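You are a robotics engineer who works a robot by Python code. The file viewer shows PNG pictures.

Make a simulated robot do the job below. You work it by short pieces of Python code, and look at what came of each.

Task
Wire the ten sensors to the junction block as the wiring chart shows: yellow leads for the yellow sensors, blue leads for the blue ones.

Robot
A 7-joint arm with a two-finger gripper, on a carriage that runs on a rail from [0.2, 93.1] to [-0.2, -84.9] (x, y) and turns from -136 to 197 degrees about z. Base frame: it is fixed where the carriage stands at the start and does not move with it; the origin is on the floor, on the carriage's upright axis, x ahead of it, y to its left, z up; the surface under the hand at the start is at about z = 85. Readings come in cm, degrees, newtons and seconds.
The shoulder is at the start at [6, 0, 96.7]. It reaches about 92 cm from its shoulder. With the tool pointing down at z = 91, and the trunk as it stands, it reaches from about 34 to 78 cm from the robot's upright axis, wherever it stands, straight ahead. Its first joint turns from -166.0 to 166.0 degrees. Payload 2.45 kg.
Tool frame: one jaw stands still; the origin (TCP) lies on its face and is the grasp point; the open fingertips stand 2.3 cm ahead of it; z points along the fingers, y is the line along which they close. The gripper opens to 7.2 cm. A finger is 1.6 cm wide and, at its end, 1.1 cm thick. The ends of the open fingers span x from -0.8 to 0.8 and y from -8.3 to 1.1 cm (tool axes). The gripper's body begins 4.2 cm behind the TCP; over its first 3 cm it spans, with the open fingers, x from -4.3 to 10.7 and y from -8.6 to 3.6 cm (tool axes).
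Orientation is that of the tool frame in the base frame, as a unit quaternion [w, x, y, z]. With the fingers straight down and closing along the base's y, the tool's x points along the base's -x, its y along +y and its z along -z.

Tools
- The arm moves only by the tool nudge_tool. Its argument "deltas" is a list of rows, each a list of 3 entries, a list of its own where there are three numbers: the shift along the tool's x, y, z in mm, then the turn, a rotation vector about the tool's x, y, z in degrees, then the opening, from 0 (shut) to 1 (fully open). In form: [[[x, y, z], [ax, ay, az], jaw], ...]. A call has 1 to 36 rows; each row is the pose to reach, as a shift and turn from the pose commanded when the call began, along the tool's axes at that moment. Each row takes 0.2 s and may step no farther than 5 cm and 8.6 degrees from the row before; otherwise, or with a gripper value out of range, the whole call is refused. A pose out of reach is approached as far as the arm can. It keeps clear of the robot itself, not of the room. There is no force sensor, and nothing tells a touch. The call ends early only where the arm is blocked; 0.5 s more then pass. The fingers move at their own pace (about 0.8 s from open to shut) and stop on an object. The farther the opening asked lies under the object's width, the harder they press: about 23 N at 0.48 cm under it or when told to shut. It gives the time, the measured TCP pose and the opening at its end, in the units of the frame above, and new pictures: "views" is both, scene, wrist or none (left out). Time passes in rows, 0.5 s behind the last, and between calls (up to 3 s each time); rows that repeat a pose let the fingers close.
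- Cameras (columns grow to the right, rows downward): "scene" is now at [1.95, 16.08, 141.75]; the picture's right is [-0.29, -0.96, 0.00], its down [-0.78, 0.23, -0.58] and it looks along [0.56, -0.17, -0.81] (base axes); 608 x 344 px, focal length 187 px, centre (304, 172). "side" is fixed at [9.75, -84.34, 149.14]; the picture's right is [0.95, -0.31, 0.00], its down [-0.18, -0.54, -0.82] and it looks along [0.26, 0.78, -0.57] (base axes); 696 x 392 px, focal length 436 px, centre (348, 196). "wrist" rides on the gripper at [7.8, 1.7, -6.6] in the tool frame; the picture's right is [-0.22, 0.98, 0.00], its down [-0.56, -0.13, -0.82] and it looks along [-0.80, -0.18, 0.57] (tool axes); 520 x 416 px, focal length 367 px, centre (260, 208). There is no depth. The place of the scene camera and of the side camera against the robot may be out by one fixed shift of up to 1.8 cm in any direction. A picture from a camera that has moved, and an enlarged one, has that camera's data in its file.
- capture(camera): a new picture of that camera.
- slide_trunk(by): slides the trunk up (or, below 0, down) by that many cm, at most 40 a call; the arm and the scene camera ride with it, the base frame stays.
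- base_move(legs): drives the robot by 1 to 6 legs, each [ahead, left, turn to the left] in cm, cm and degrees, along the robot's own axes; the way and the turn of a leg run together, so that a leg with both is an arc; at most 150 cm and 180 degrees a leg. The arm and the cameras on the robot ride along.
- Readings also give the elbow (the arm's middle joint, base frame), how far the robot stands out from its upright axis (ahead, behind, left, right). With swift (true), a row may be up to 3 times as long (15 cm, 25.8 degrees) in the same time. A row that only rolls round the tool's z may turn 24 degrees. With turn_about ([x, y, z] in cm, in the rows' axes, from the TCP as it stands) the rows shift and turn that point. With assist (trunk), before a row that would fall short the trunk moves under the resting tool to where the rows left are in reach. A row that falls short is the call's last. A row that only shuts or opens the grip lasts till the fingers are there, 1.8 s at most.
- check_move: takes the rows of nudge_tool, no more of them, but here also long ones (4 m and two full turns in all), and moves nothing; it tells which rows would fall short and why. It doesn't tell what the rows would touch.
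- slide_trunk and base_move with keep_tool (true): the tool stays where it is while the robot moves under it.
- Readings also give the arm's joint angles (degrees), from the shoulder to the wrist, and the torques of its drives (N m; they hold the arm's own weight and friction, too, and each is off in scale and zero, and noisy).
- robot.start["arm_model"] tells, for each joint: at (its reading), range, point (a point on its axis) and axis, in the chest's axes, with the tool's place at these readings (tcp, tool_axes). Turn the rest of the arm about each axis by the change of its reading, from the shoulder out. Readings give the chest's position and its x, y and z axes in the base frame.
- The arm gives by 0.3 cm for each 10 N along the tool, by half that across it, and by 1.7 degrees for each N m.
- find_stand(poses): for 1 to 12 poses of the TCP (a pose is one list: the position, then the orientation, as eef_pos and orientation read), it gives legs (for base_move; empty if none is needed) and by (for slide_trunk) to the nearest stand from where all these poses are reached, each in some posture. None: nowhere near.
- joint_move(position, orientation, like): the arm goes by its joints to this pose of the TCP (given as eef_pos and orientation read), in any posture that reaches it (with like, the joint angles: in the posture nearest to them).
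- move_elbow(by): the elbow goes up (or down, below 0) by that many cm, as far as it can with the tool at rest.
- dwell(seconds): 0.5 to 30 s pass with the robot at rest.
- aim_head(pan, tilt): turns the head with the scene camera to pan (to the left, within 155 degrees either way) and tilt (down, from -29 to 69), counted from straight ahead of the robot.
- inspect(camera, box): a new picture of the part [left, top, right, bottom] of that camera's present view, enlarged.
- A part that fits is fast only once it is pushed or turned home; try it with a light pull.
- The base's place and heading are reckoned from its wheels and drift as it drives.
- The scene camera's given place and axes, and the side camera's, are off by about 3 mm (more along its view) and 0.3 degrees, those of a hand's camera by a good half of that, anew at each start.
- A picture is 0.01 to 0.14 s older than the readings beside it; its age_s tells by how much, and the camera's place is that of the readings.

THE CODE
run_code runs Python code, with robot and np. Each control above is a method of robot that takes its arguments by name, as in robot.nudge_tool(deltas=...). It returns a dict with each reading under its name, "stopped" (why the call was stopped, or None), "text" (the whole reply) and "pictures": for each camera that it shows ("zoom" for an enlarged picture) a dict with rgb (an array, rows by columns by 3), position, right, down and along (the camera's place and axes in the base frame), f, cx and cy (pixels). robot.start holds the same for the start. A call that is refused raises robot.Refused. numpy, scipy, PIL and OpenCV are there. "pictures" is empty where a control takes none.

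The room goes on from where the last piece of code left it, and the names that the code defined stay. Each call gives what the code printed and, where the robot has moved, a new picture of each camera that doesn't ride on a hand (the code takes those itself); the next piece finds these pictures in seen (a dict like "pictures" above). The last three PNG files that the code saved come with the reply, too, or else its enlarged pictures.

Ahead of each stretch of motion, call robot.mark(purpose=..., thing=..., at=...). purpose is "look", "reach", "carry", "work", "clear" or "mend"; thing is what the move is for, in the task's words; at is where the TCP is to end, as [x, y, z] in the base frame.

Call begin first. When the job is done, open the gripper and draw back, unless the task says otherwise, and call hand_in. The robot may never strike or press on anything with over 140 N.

Request:
begin()

```text
The code runs in /workdir/runs/start0.
clock: 0.0
eef_pos: [32.46, 4.33, 120.01]
orientation: [0.0, 0.0, 1.0, 0.0]
finger_gap: 7.22
joint angles: [11.3, -14.1, 15.2, 108.2, -28.6, 103.2, -29.0]
joint torques: [-0.41, -4.17, -1.18, -8.52, -0.17, -0.22, -0.02]
elbow: [-0.03, 2.09, 137.07]
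trunk travel left (down, up): [-45.0, 14.0]
robot x, y, heading: [-0.19, -0.13, 0.0]
stands out: [38.7, 22.8, 114.1, 106.0]
chest position: [0.01, -0.06, 96.7]
chest axes: [[1.0, 0.0, 0.0], [0.0, 1.0, 0.0], [0.0, 0.0, 1.0]]
head pan, tilt: [-16.7, 54.6]
at 0 s; pictures: scene, side
```

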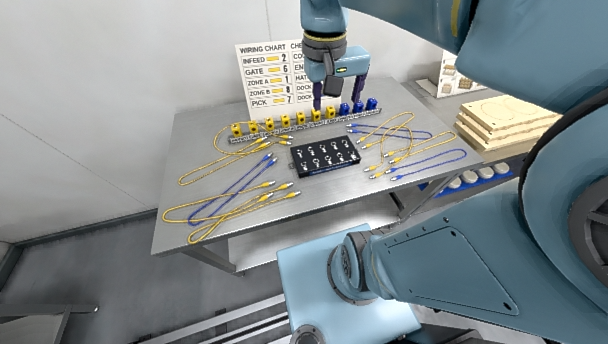

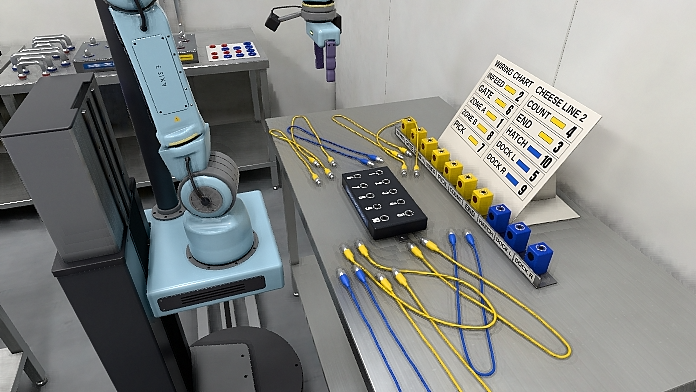

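```python
print(robot.start.keys())
for k,v in robot.start.items():
    if k not in('pictures',): print(k, v)
from PIL import Image
import os
def save(p,name,scale=1):
    im=Image.fromarray(np.asarray(p['rgb']).astype(np.uint8))
    if scale!=1: im=im.resize((int(im.width*scale),int(im.height*scale)),Image.LANCZOS)
    im.save(name)
r=robot.inspect(camera='side',box=[430,50,610,230]); z1=r['pictures']['zoom']; save(z1,'a.png'); print({k:v for k,v in z1.items() if k!='rgb'}, z1['rgb'].shape)
r=robot.inspect(camera='scene',box=[220,90,400,190]); z2=r['pictures']['zoom']; save(z2,'b.png'); print(z2['rgb'].shape)
r=robot.capture(camera='wrist'); w=r['pictures']['wrist']; save(w,'c.png',2);print({k:v for k,v in w.items() if k!='rgb'})
print(r['text'])
```

```text
dict_keys(['stopped', 'text', 'clock', 'eef_pos', 'orientation', 'finger_gap', 'joint angles', 'joint torques', 'elbow', 'trunk travel left (down, up)', 'robot x, y, heading', 'stands out', 'chest position', 'chest axes', 'head pan, tilt', 'pictures', 'arm_model'])
stopped None
text clock: 0.0
eef_pos: [32.46, 4.33, 120.01]
orientation: [0.0, 0.0, 1.0, 0.0]
finger_gap: 7.22
joint angles: [11.3, -14.1, 15.2, 108.2, -28.6, 103.2, -29.0]
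joint torques: [-0.41, -4.17, -1.18, -8.52, -0.17, -0.22, -0.02]
elbow: [-0.03, 2.09, 137.07]
trunk travel left (down, up): [-45.0, 14.0]
robot x, y, heading: [-0.19, -0.13, 0.0]
stands out: [38.7, 22.8, 114.1, 106.0]
chest position: [0.01, -0.06, 96.7]
chest axes: [[1.0, 0.0, 0.0], [0.0, 1.0, 0.0], [0.0, 0.0, 1.0]]
head pan, tilt: [-16.7, 54.6]
clock 0.0
eef_pos [32.46, 4.33, 120.01]
orientation [0.0, 0.0, 1.0, 0.0]
finger_gap 7.22
joint angles [11.3, -14.1, 15.2, 108.2, -28.6, 103.2, -29.0]
joint torques [-0.41, -4.17, -1.18, -8.52, -0.17, -0.22, -0.02]
elbow [-0.03, 2.09, 137.07]
trunk travel left (down, up) [-45.0, 14.0]
robot x, y, heading [-0.19, -0.13, 0.0]
stands out [38.7, 22.8, 114.1, 106.0]
chest position [0.01, -0.06, 96.7]
chest axes [[1.0, 0.0, 0.0], [0.0, 1.0, 0.0], [0.0, 0.0, 1.0]]
head pan, tilt [-16.7, 54.6]
arm_model {'at': [11.27, -14.09, 15.18, 108.16, -28.55, 103.17, -29.04], 'range': [[-164.0, 164.0], [-84.0, 118.0], [-147.0, 147.0], [2.0, 147.0], [-164.0, 164.0], [-164.0, 164.0], [-172.0, 172.0]], 'point': [[6.0, 0.0, -16.84], [6.0, 0.0, 0.0], [3.09, 0.58, 11.81], [0.02, 2.22, 40.27], [10.63, 3.05, 43.25], [32.57, 4.27, 41.51], [32.57, 4.28, 34.51]], 'axis': [[0.0, 0.0, -1.0], [0.1954, 0.9807, 0.0], [-0.2388, 0.0476, 0.9699], [-0.0605, 0.9961, -0.0638], [0.9953, 0.0554, -0.079], [0.4207, 0.7571, -0.4998], [0.0002, 0.0004, -1.0]], 'slides': [False, False, False, False, False, False, False], 'tcp': [32.57, 4.28, 23.35], 'tool_axes': [[-1.0, 0.0003, -0.0002], [0.0003, 1.0, 0.0004], [0.0002, 0.0004, -1.0]]}
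{'position': array([  9.75, -84.34, 149.14]), 'right': array([ 0.9493, -0.3145,  0.    ]), 'down': array([-0.1797, -0.5424, -0.8207]), 'along': array([ 0.2581,  0.7791, -0.5714]), 'f': 949.9, 'cx': -26.6, 'cy': 318.0, 'age_s': 0.113} (392, 696, 3)
(344, 608, 3)
{'position': array([ 24.84,   5.98, 126.61]), 'right': array([2.173e-01, 9.761e-01, 4.000e-04]), 'down': array([ 0.5589, -0.1247,  0.8199]), 'along': array([ 0.8002, -0.178 , -0.5726]), 'f': 366.6, 'cx': 260.0, 'cy': 208.0, 'age_s': 0.115}
taken
at 0 s; pictures: a.png, b.png, c.png
```

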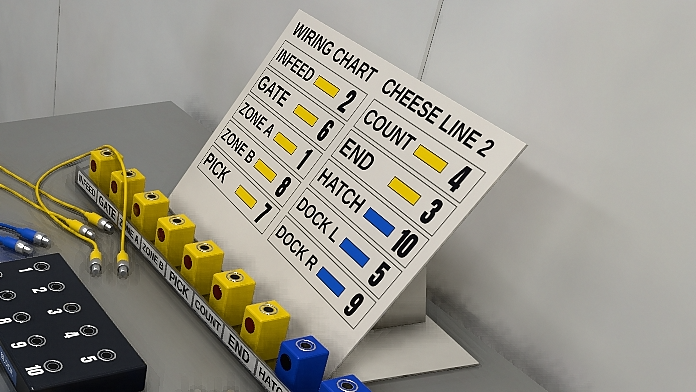

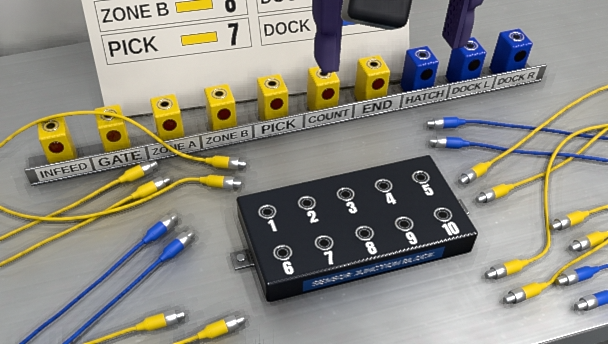

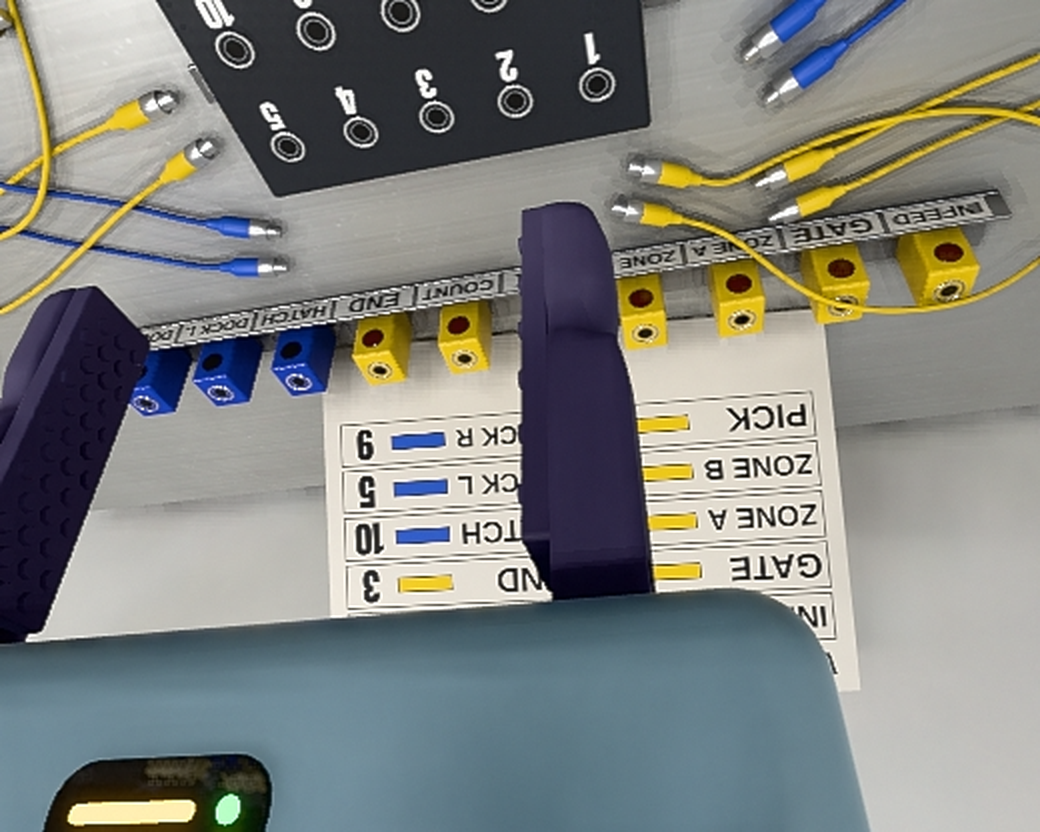

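```python
def zoom(cam,box,name=None,scale=1):
    r=robot.inspect(camera=cam,box=[int(b) for b in box]); z=r['pictures']['zoom']
    if name: save(z,name,scale)
    return z
zs1=zoom('side',[320,215,500,316],'a.png',2)
zs2=zoom('side',[265,100,445,201],'b.png',2)
zs3=zoom('side',[310,220,610,392],'c.png',2)
```

```text
at 0 s; pictures: a.png, b.png, c.png
```

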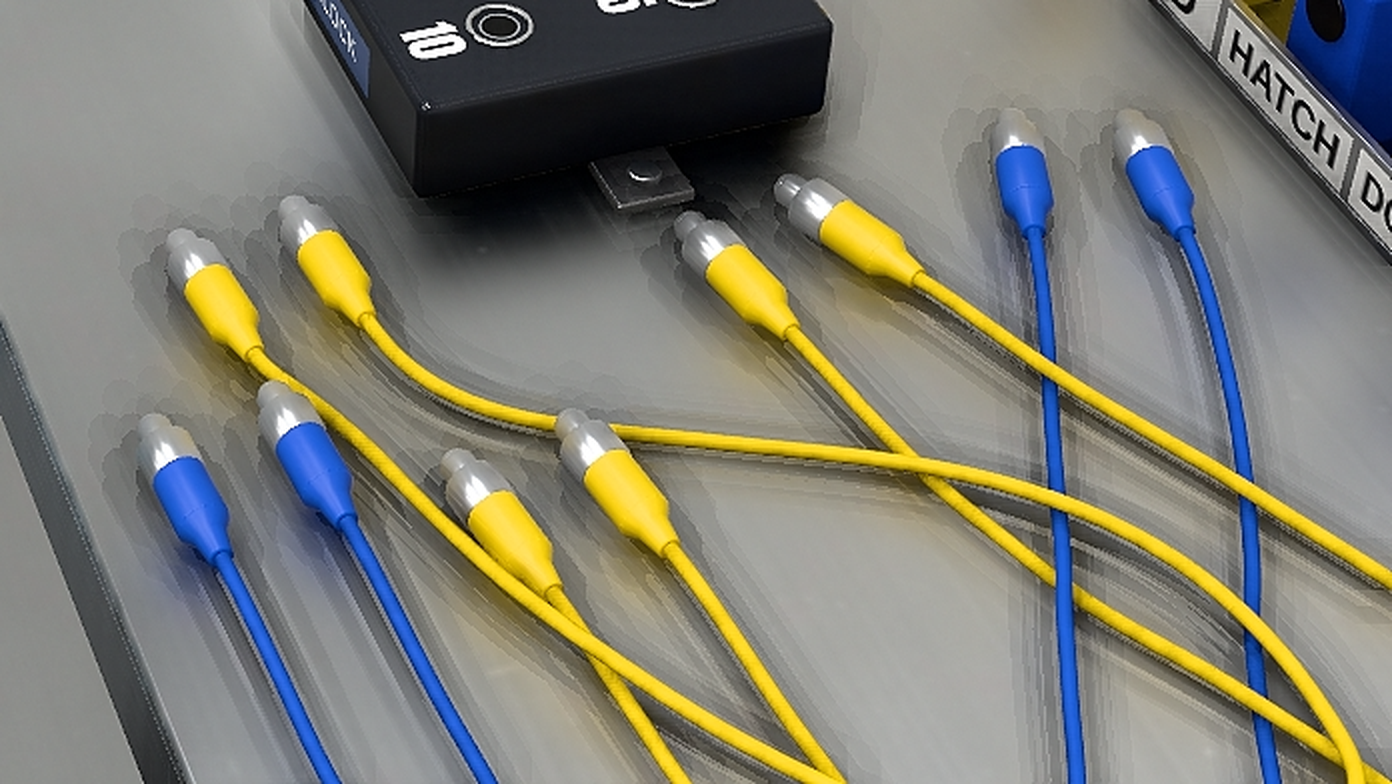

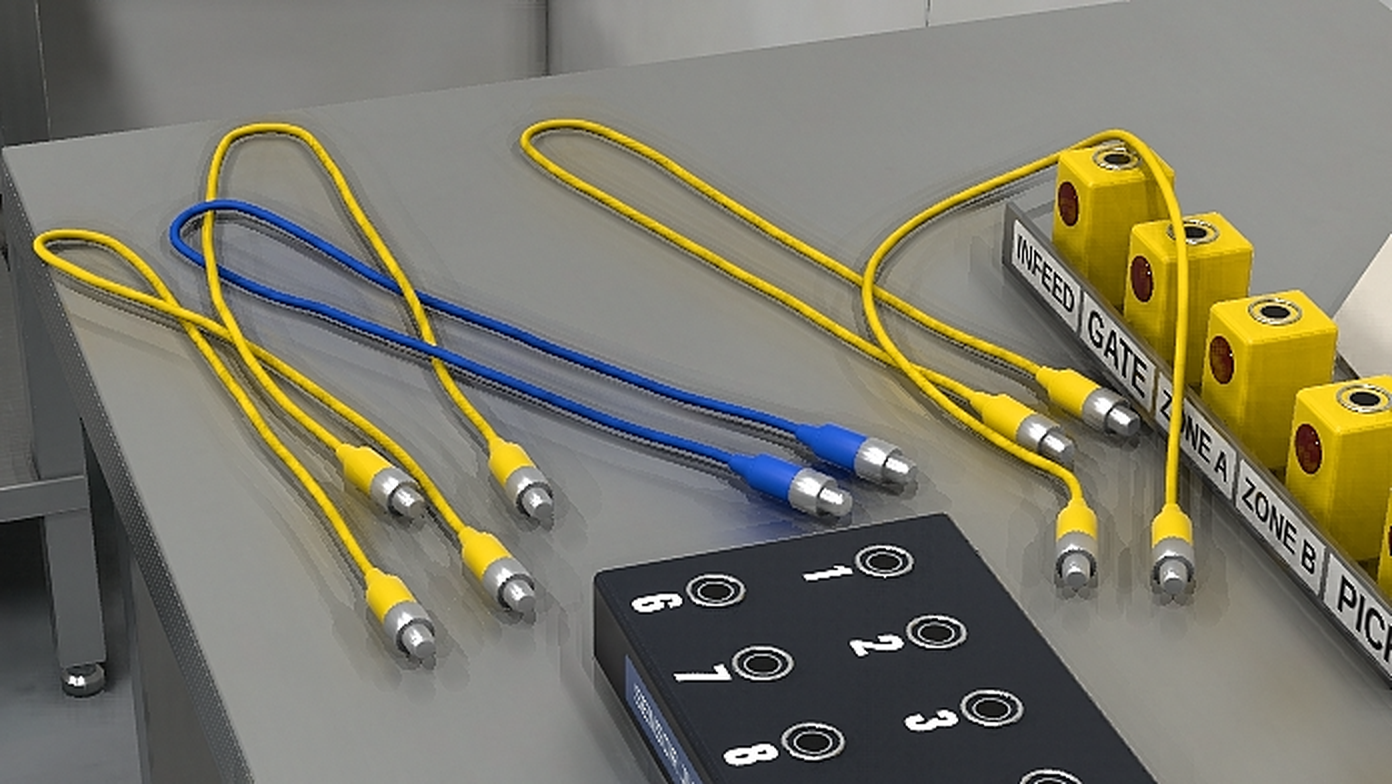

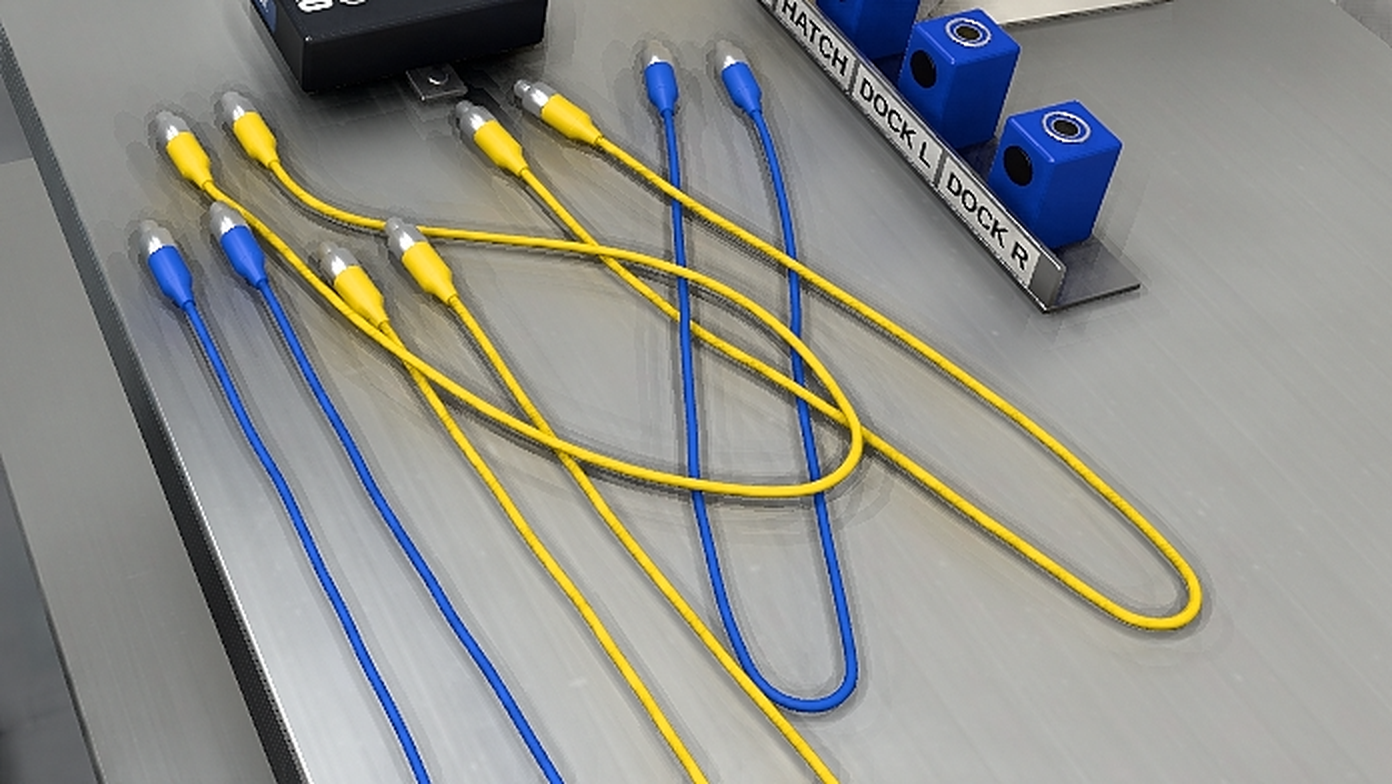

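```python
zc1=zoom('scene',[140,110,380,250],'a.png',2)
zc2=zoom('scene',[330,100,490,195],'b.png',2)
zw1=zoom('wrist',[290,0,420,130],'c.png',2)
print(zw1['rgb'].shape, zw1['f'])
```

```text
(416, 520, 3) 1173.2
at 0 s; pictures: a.png, b.png, c.png
```

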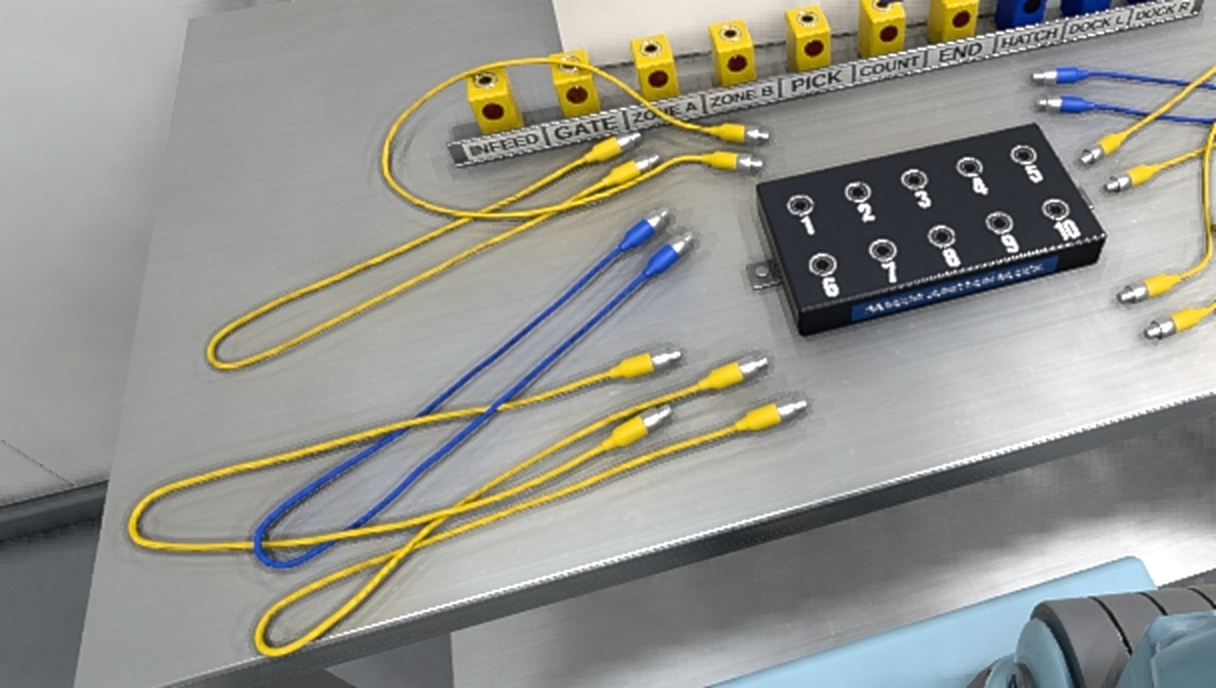

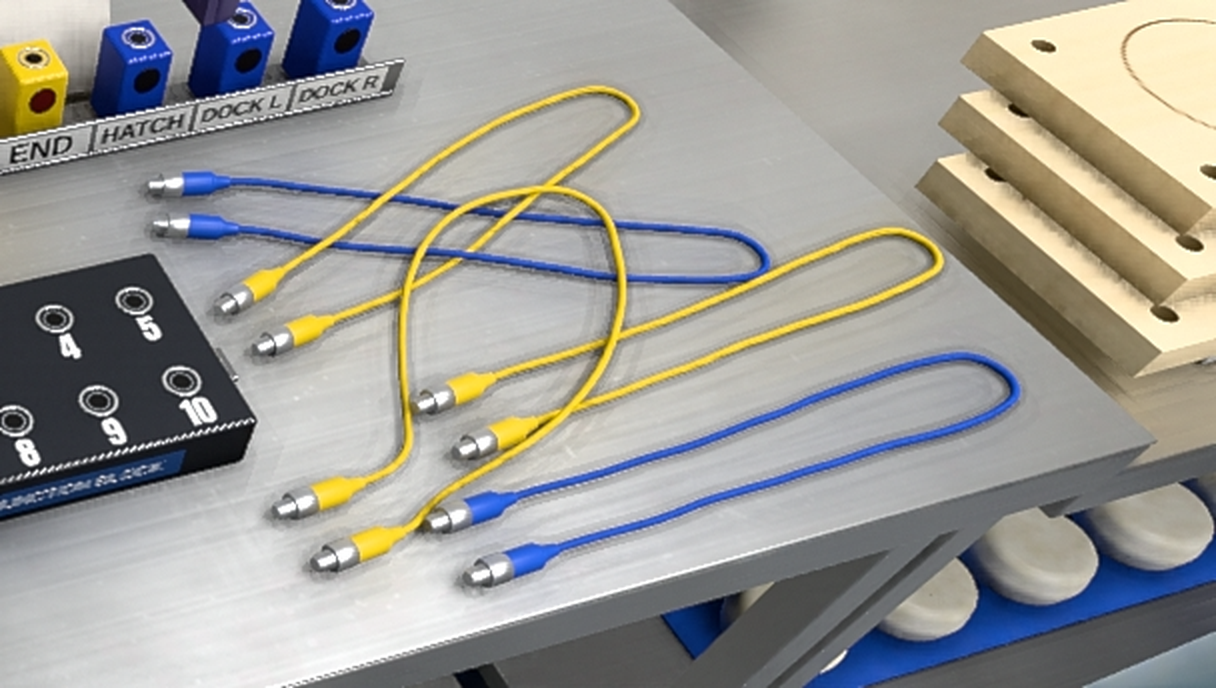

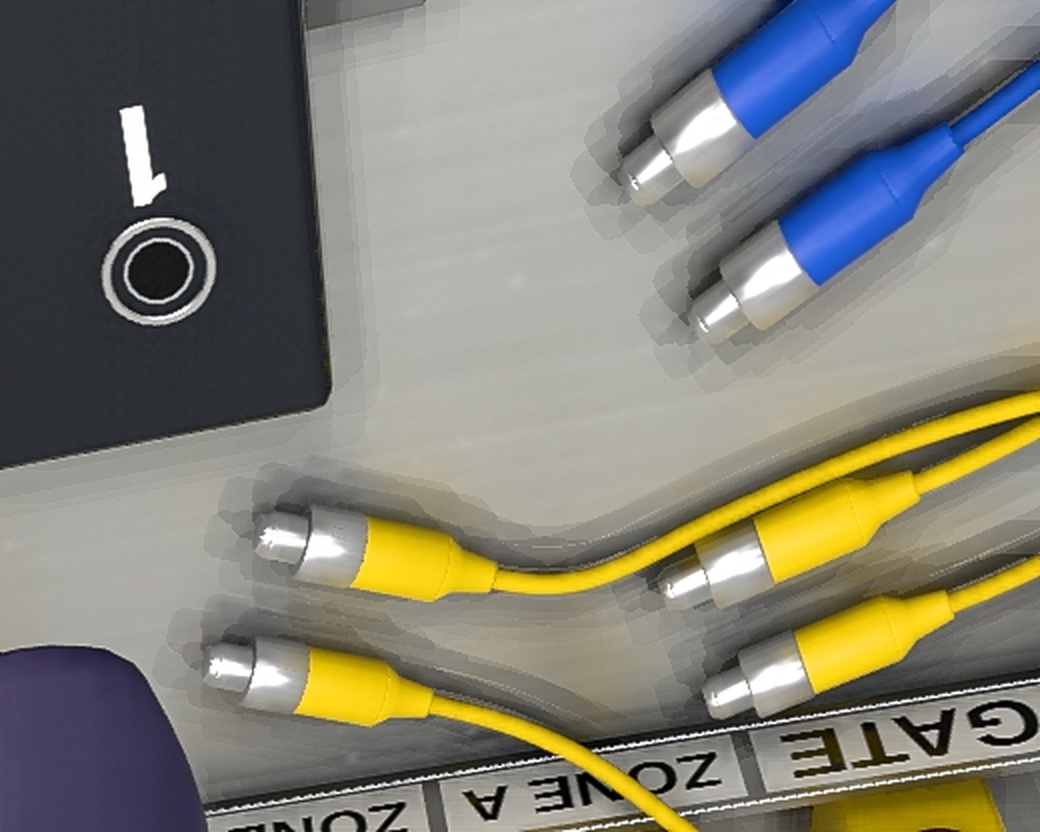

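```python
g1=zoom('side',[245,0,395,85],'a.png',2)
g2=zoom('scene',[270,20,420,115],'b.png',2)
sc0=robot.capture(camera='scene')['pictures']['scene']; sd0=robot.capture(camera='side')['pictures']['side']
save(sd0,'c.png',2)
for z in (g1,g2): print({k:v for k,v in z.items() if k!='rgb'})
```

```text
{'position': array([  9.75, -84.34, 149.14]), 'right': array([ 0.9493, -0.3145,  0.    ]), 'down': array([-0.1797, -0.5424, -0.8207]), 'along': array([ 0.2581,  0.7791, -0.5714]), 'f': 2011.5, 'cx': 477.1, 'cy': 903.9, 'age_s': 0.113}
{'position': array([  1.95,  16.08, 141.75]), 'right': array([-0.2869, -0.958 ,  0.    ]), 'down': array([-0.7806,  0.2338, -0.5796]), 'along': array([ 0.5552, -0.1663, -0.8149]), 'f': 676.0, 'cx': 155.5, 'cy': 550.4, 'age_s': 0.118}
at 0 s; pictures: a.png, b.png, c.png
```

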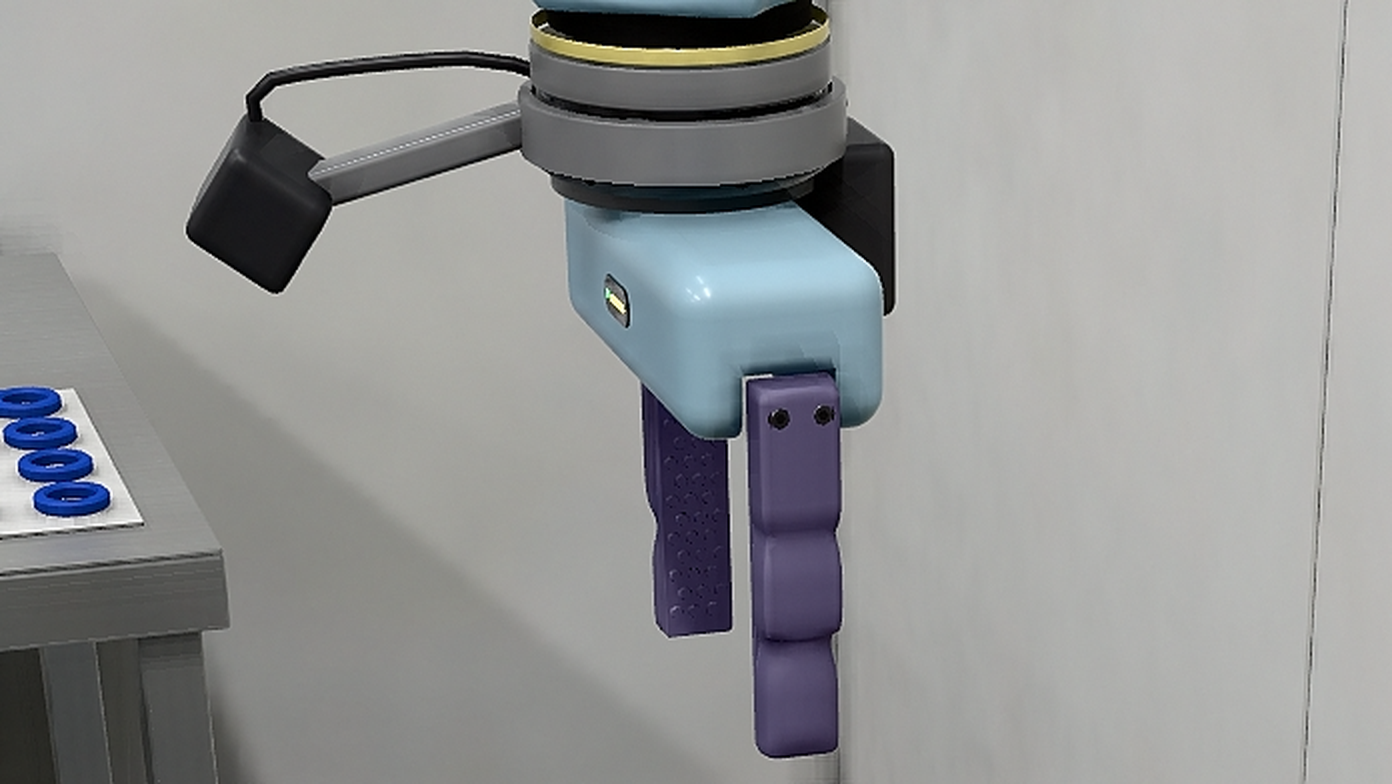

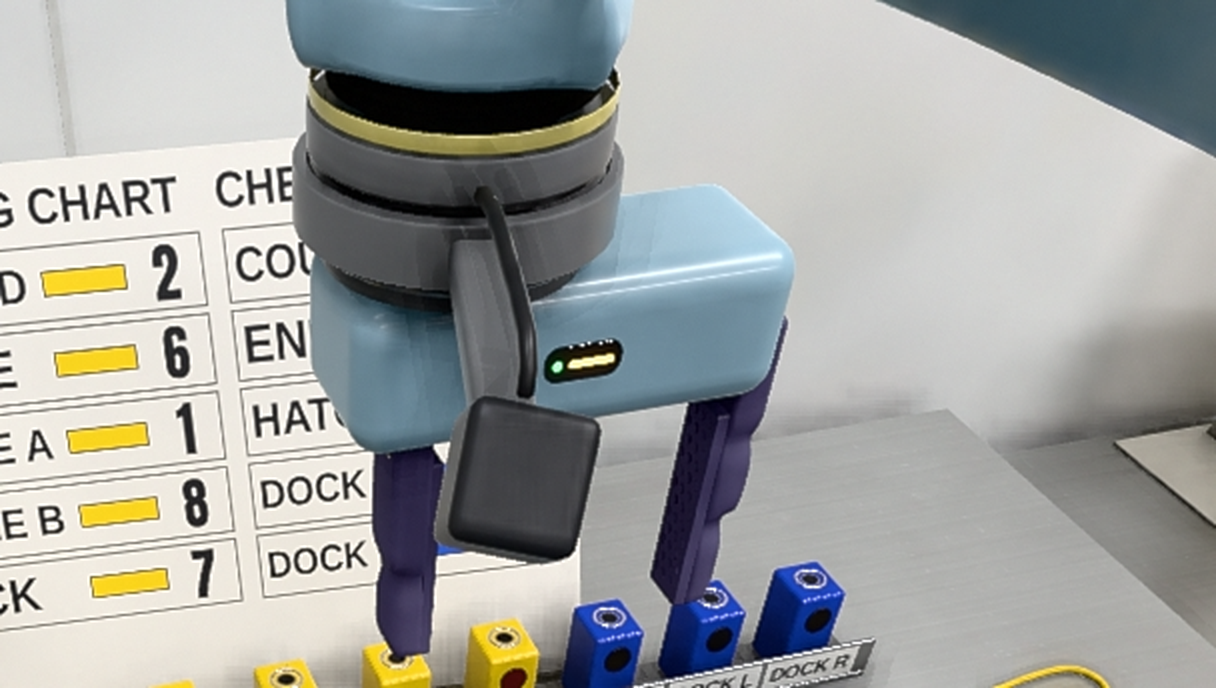

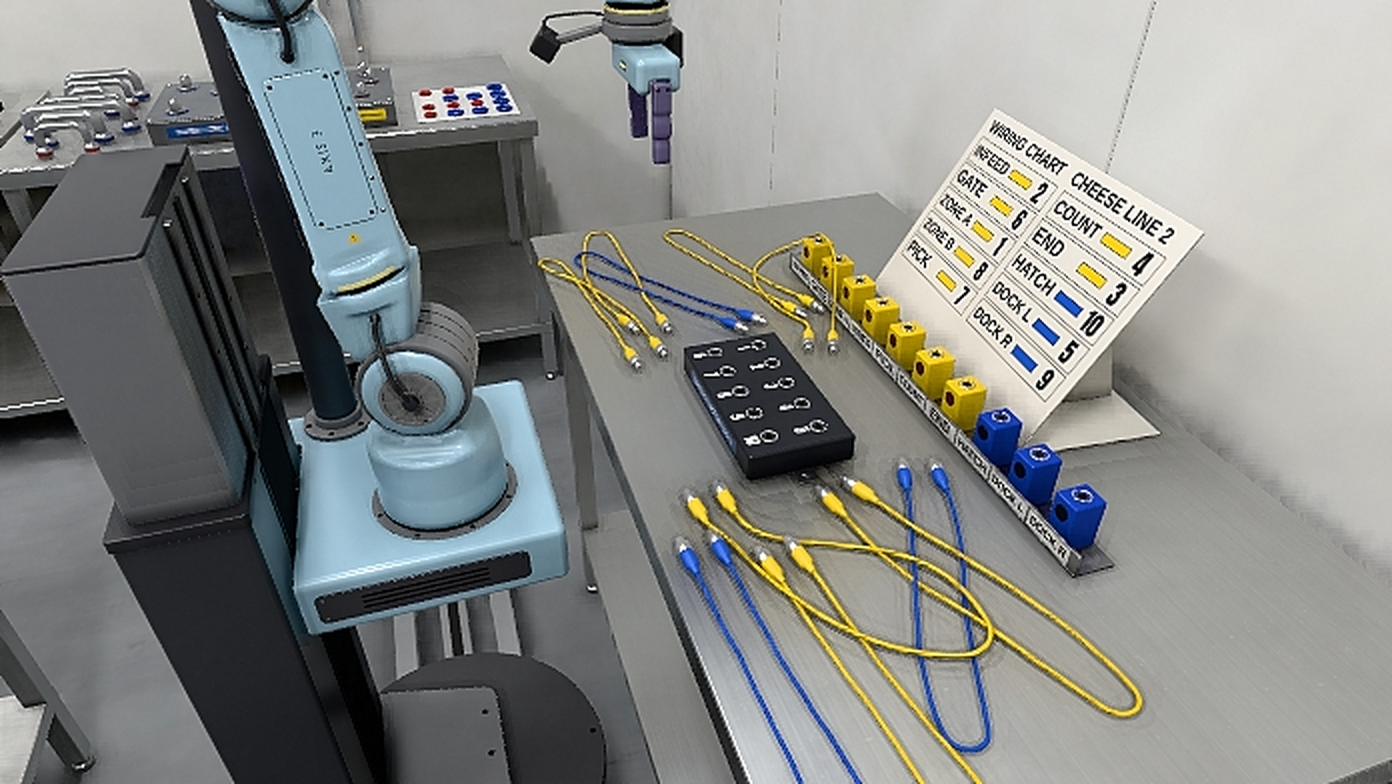

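```python
import cv2, pickle, time
from scipy.spatial.transform import Rotation as Rot, Slerp
from scipy.optimize import least_squares
from scipy import ndimage as ndi
def A(x): return np.array(x,float)
def unit(v): v=A(v); return v/np.linalg.norm(v)
def camR(c):
    M=np.array([c['right'],c['down'],c['along']],float).T
    U,S,Vt=np.linalg.svd(M); return U@Vt
def proj(P,c):
    q=(np.atleast_2d(A(P))-c['position'])@camR(c)
    r=np.c_[c['cx']+c['f']*q[:,0]/q[:,2], c['cy']+c['f']*q[:,1]/q[:,2]]
    return r[0] if np.ndim(P)==1 else r
def ray(uv,c):
    return unit(camR(c)@A([(uv[0]-c['cx'])/c['f'],(uv[1]-c['cy'])/c['f'],1]))
def onz(uv,c,z):
    d=ray(uv,c); return c['position']+d*(z-c['position'][2])/d[2]
def tri(obs):
    M=np.zeros((3,3)); b=np.zeros(3)
    for uv,c in obs:
        d=ray(uv,c); Pm=np.eye(3)-np.outer(d,d); M+=Pm; b+=Pm@c['position']
    p=np.linalg.solve(M,b)
    return p,[np.linalg.norm(np.cross(p-c['position'],ray(uv,c))) for uv,c in obs]
def ortho(tiles,x0,x1,y0,y1,z,ppc=20):
    # top view: image up = +x, image right = -y
    xs=x1-(np.arange(int((x1-x0)*ppc))+.5)/ppc; ys=y1-(np.arange(int((y1-y0)*ppc))+.5)/ppc
    X,Y=np.meshgrid(xs,ys,indexing='ij'); P=np.c_[X.ravel(),Y.ravel(),np.full(X.size,z)]
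    out=np.zeros(X.shape+(3,),np.uint8)
    for c in tiles:
        uv=proj(P,c).reshape(X.shape+(2,)).astype(np.float32)-0.5
        h,w=c['rgb'].shape[:2]
        m=(uv[...,0]>=0)&(uv[...,0]<=w-1)&(uv[...,1]>=0)&(uv[...,1]<=h-1)&(((P-c['position'])@c['along']).reshape(X.shape)>0)
        im=cv2.remap(np.asarray(c['rgb']),uv[...,0],uv[...,1],cv2.INTER_LINEAR)
        out[m]=im[m]
    return out
SZ={'wrist':(520,416),'scene':(608,344),'side':(696,392)}
def tiles(cam,box,k):
    W,H=SZ[cam]; w=int(W/k); h=int(H/k); T=[]
    nx=max(1,int(np.ceil((box[2]-box[0]-4)/(w-4)))); ny=max(1,int(np.ceil((box[3]-box[1]-4)/(h-4))))
    for j in range(ny):
        for i in range(nx):
            l=min(box[0]+i*(w-4),W-w); t=min(box[1]+j*(h-4),H-h)
            T.append(zoom(cam,[l,t,l+w,t+h]))
    return T
t0=time.time()
Tw0=tiles('wrist',[0,0,520,230],4); Tc0=tiles('scene',[150,95,480,255],6); Ts0=tiles('side',[265,100,600,392],5)
print(len(Tw0),len(Tc0),len(Ts0),time.time()-t0)
for c in Tw0[:2]+Tc0[:2]: print(c['f'],c['cx'],c['cy'],c['rgb'].shape)
Image.fromarray(ortho(Tw0,20,70,-35,40,85.7,18)).save('a.png')
Image.fromarray(ortho(Tc0,15,70,-55,55,85.7,14)).save('b.png')
Image.fromarray(ortho(Ts0,15,70,-55,55,85.7,14)).save('c.png')
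```

```text
15 12 12 12.6152503490448
1466.5 1040.0 832.0 (416, 520, 3)
1466.5 536.0 832.0 (416, 520, 3)
1123.8 927.0 464.0 (344, 608, 3)
1123.8 343.1 464.0 (344, 608, 3)
at 0 s; pictures: a.png, b.png, c.png
```

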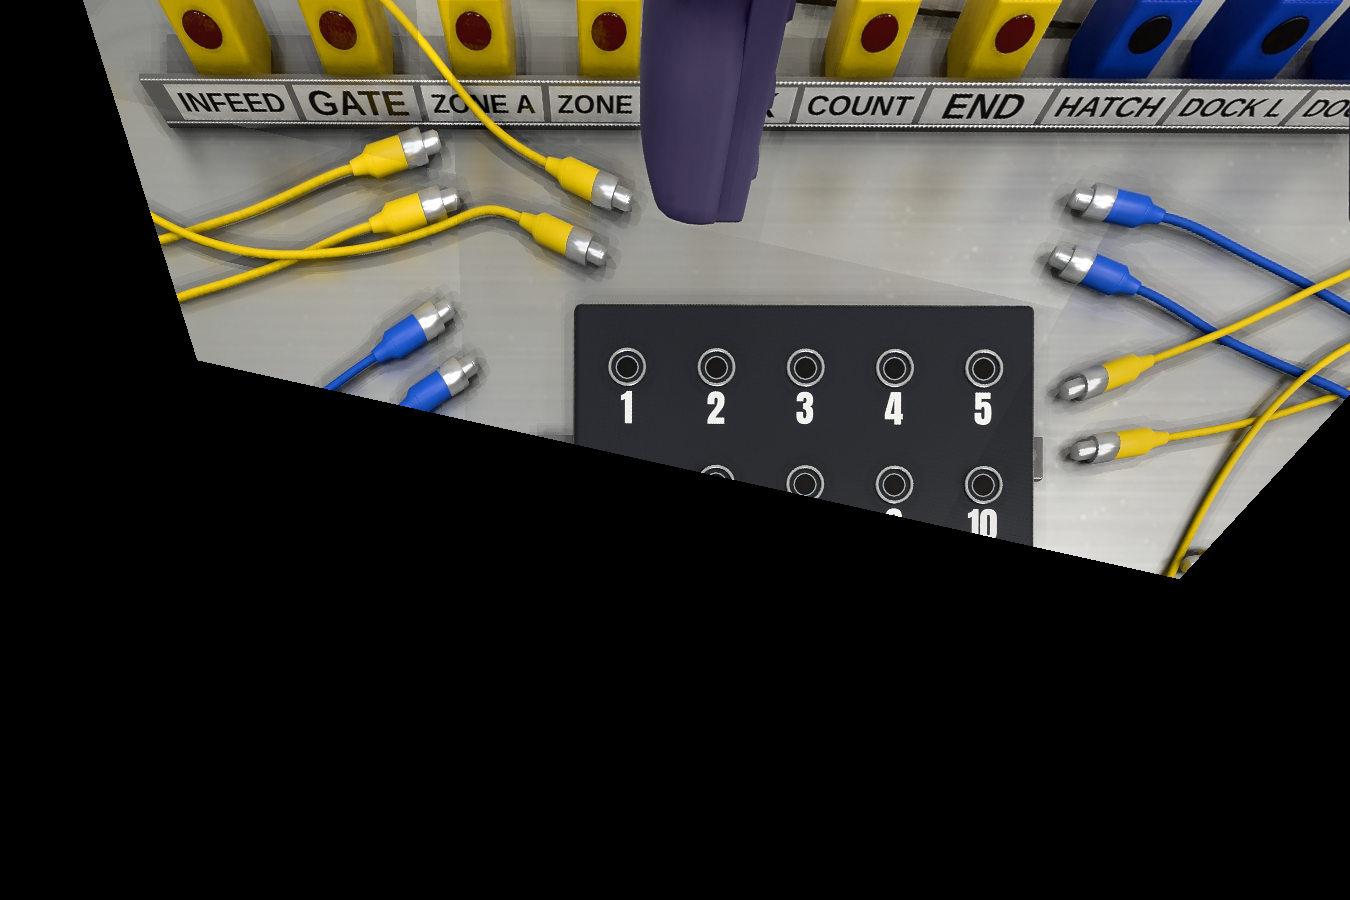

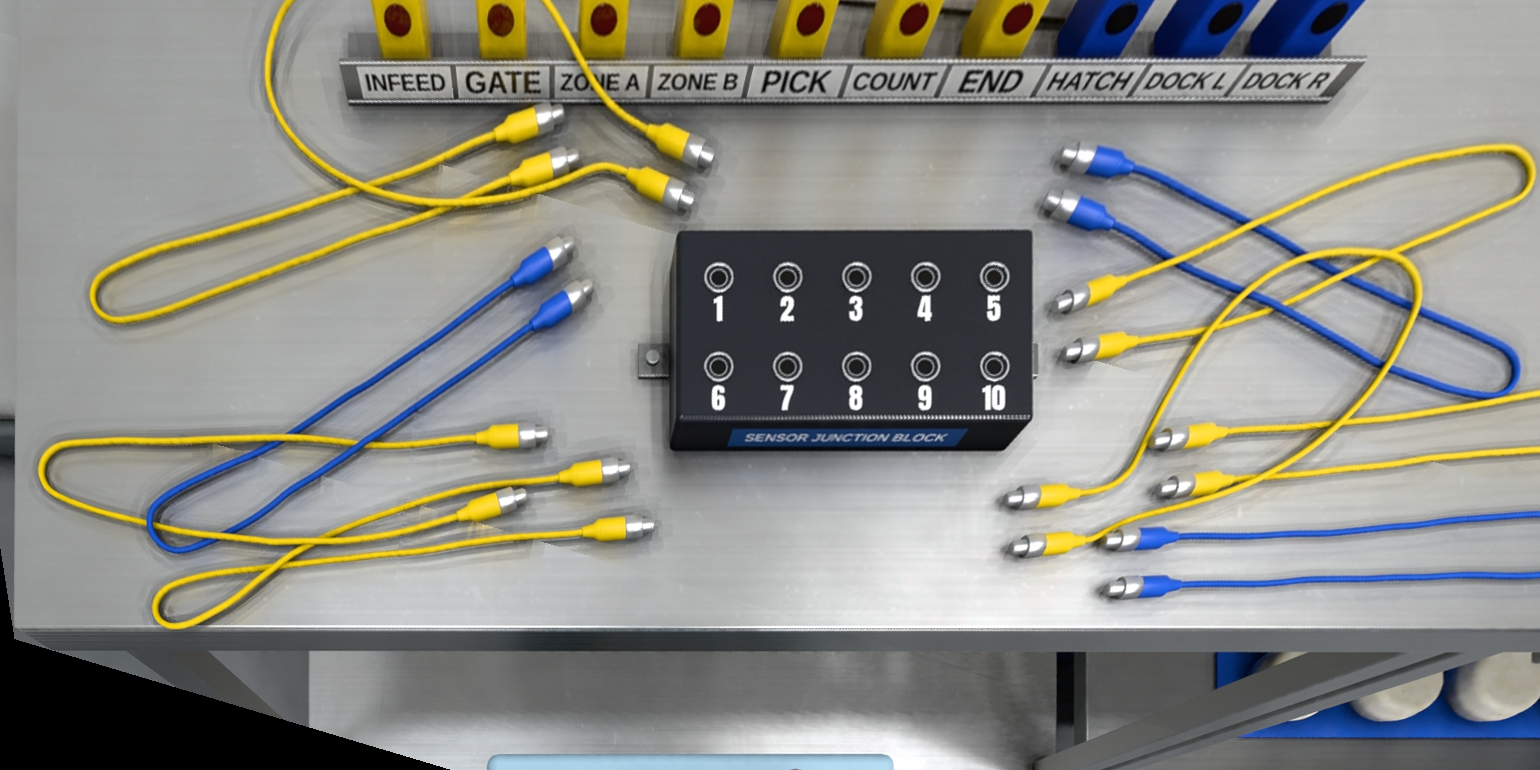

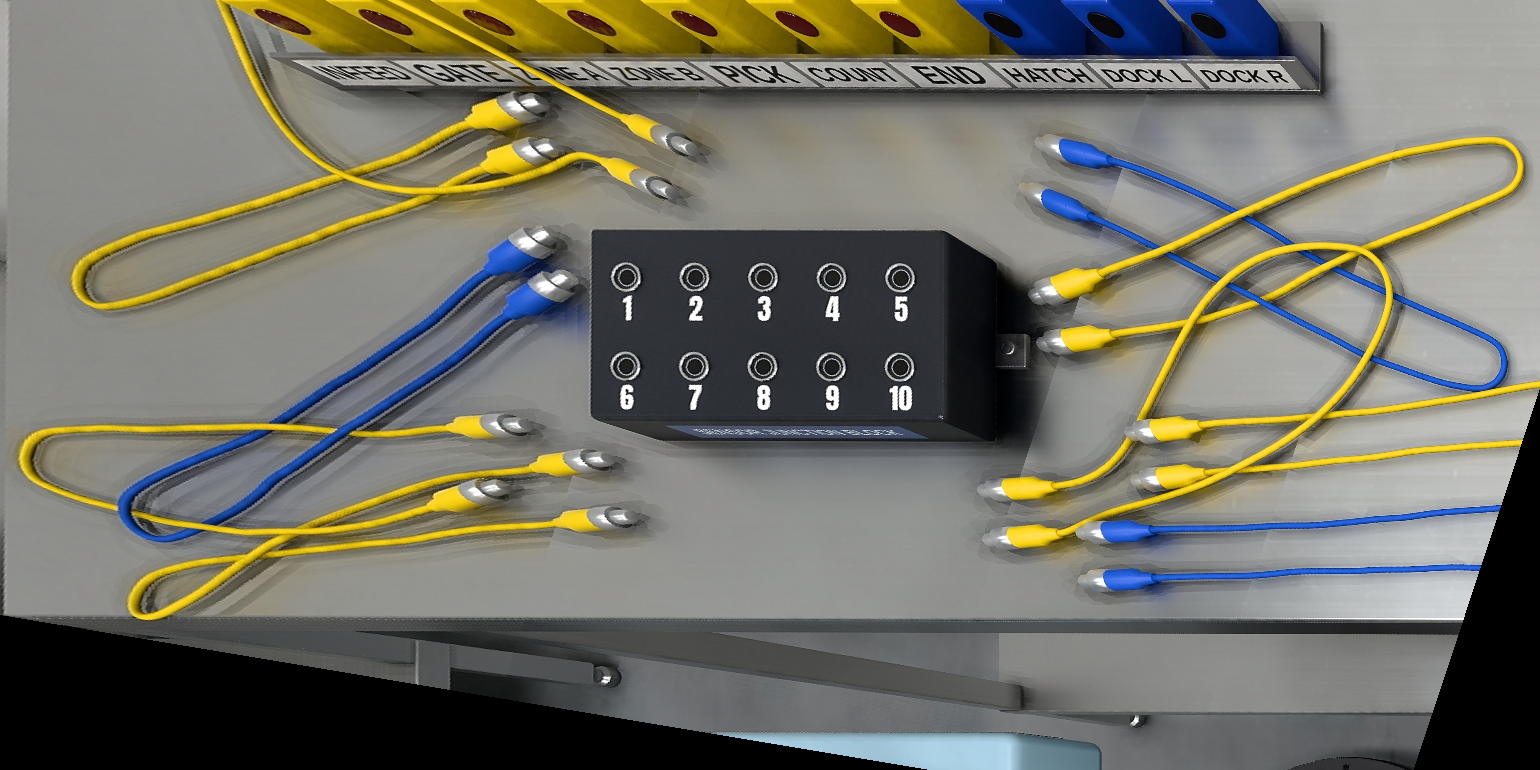

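```python
ob=[ortho(T,36,56,-20,14,88.7,30) for T in (Tw0,Tc0,Ts0)]
Image.fromarray(np.vstack(ob)).save('a.png')
Tw0b=tiles('wrist',[50,130,520,230],4); Tc0b=tiles('scene',[220,90,390,140],6); Ts0b=tiles('side',[385,105,570,290],6)
os_=[ortho(T,62,74,-42,32,90.5,20) for T in (Tw0b,Tc0b,Ts0b)]
Image.fromarray(np.vstack(os_)).save('b.png')
```

```text
at 0 s; pictures: a.png, b.png
```

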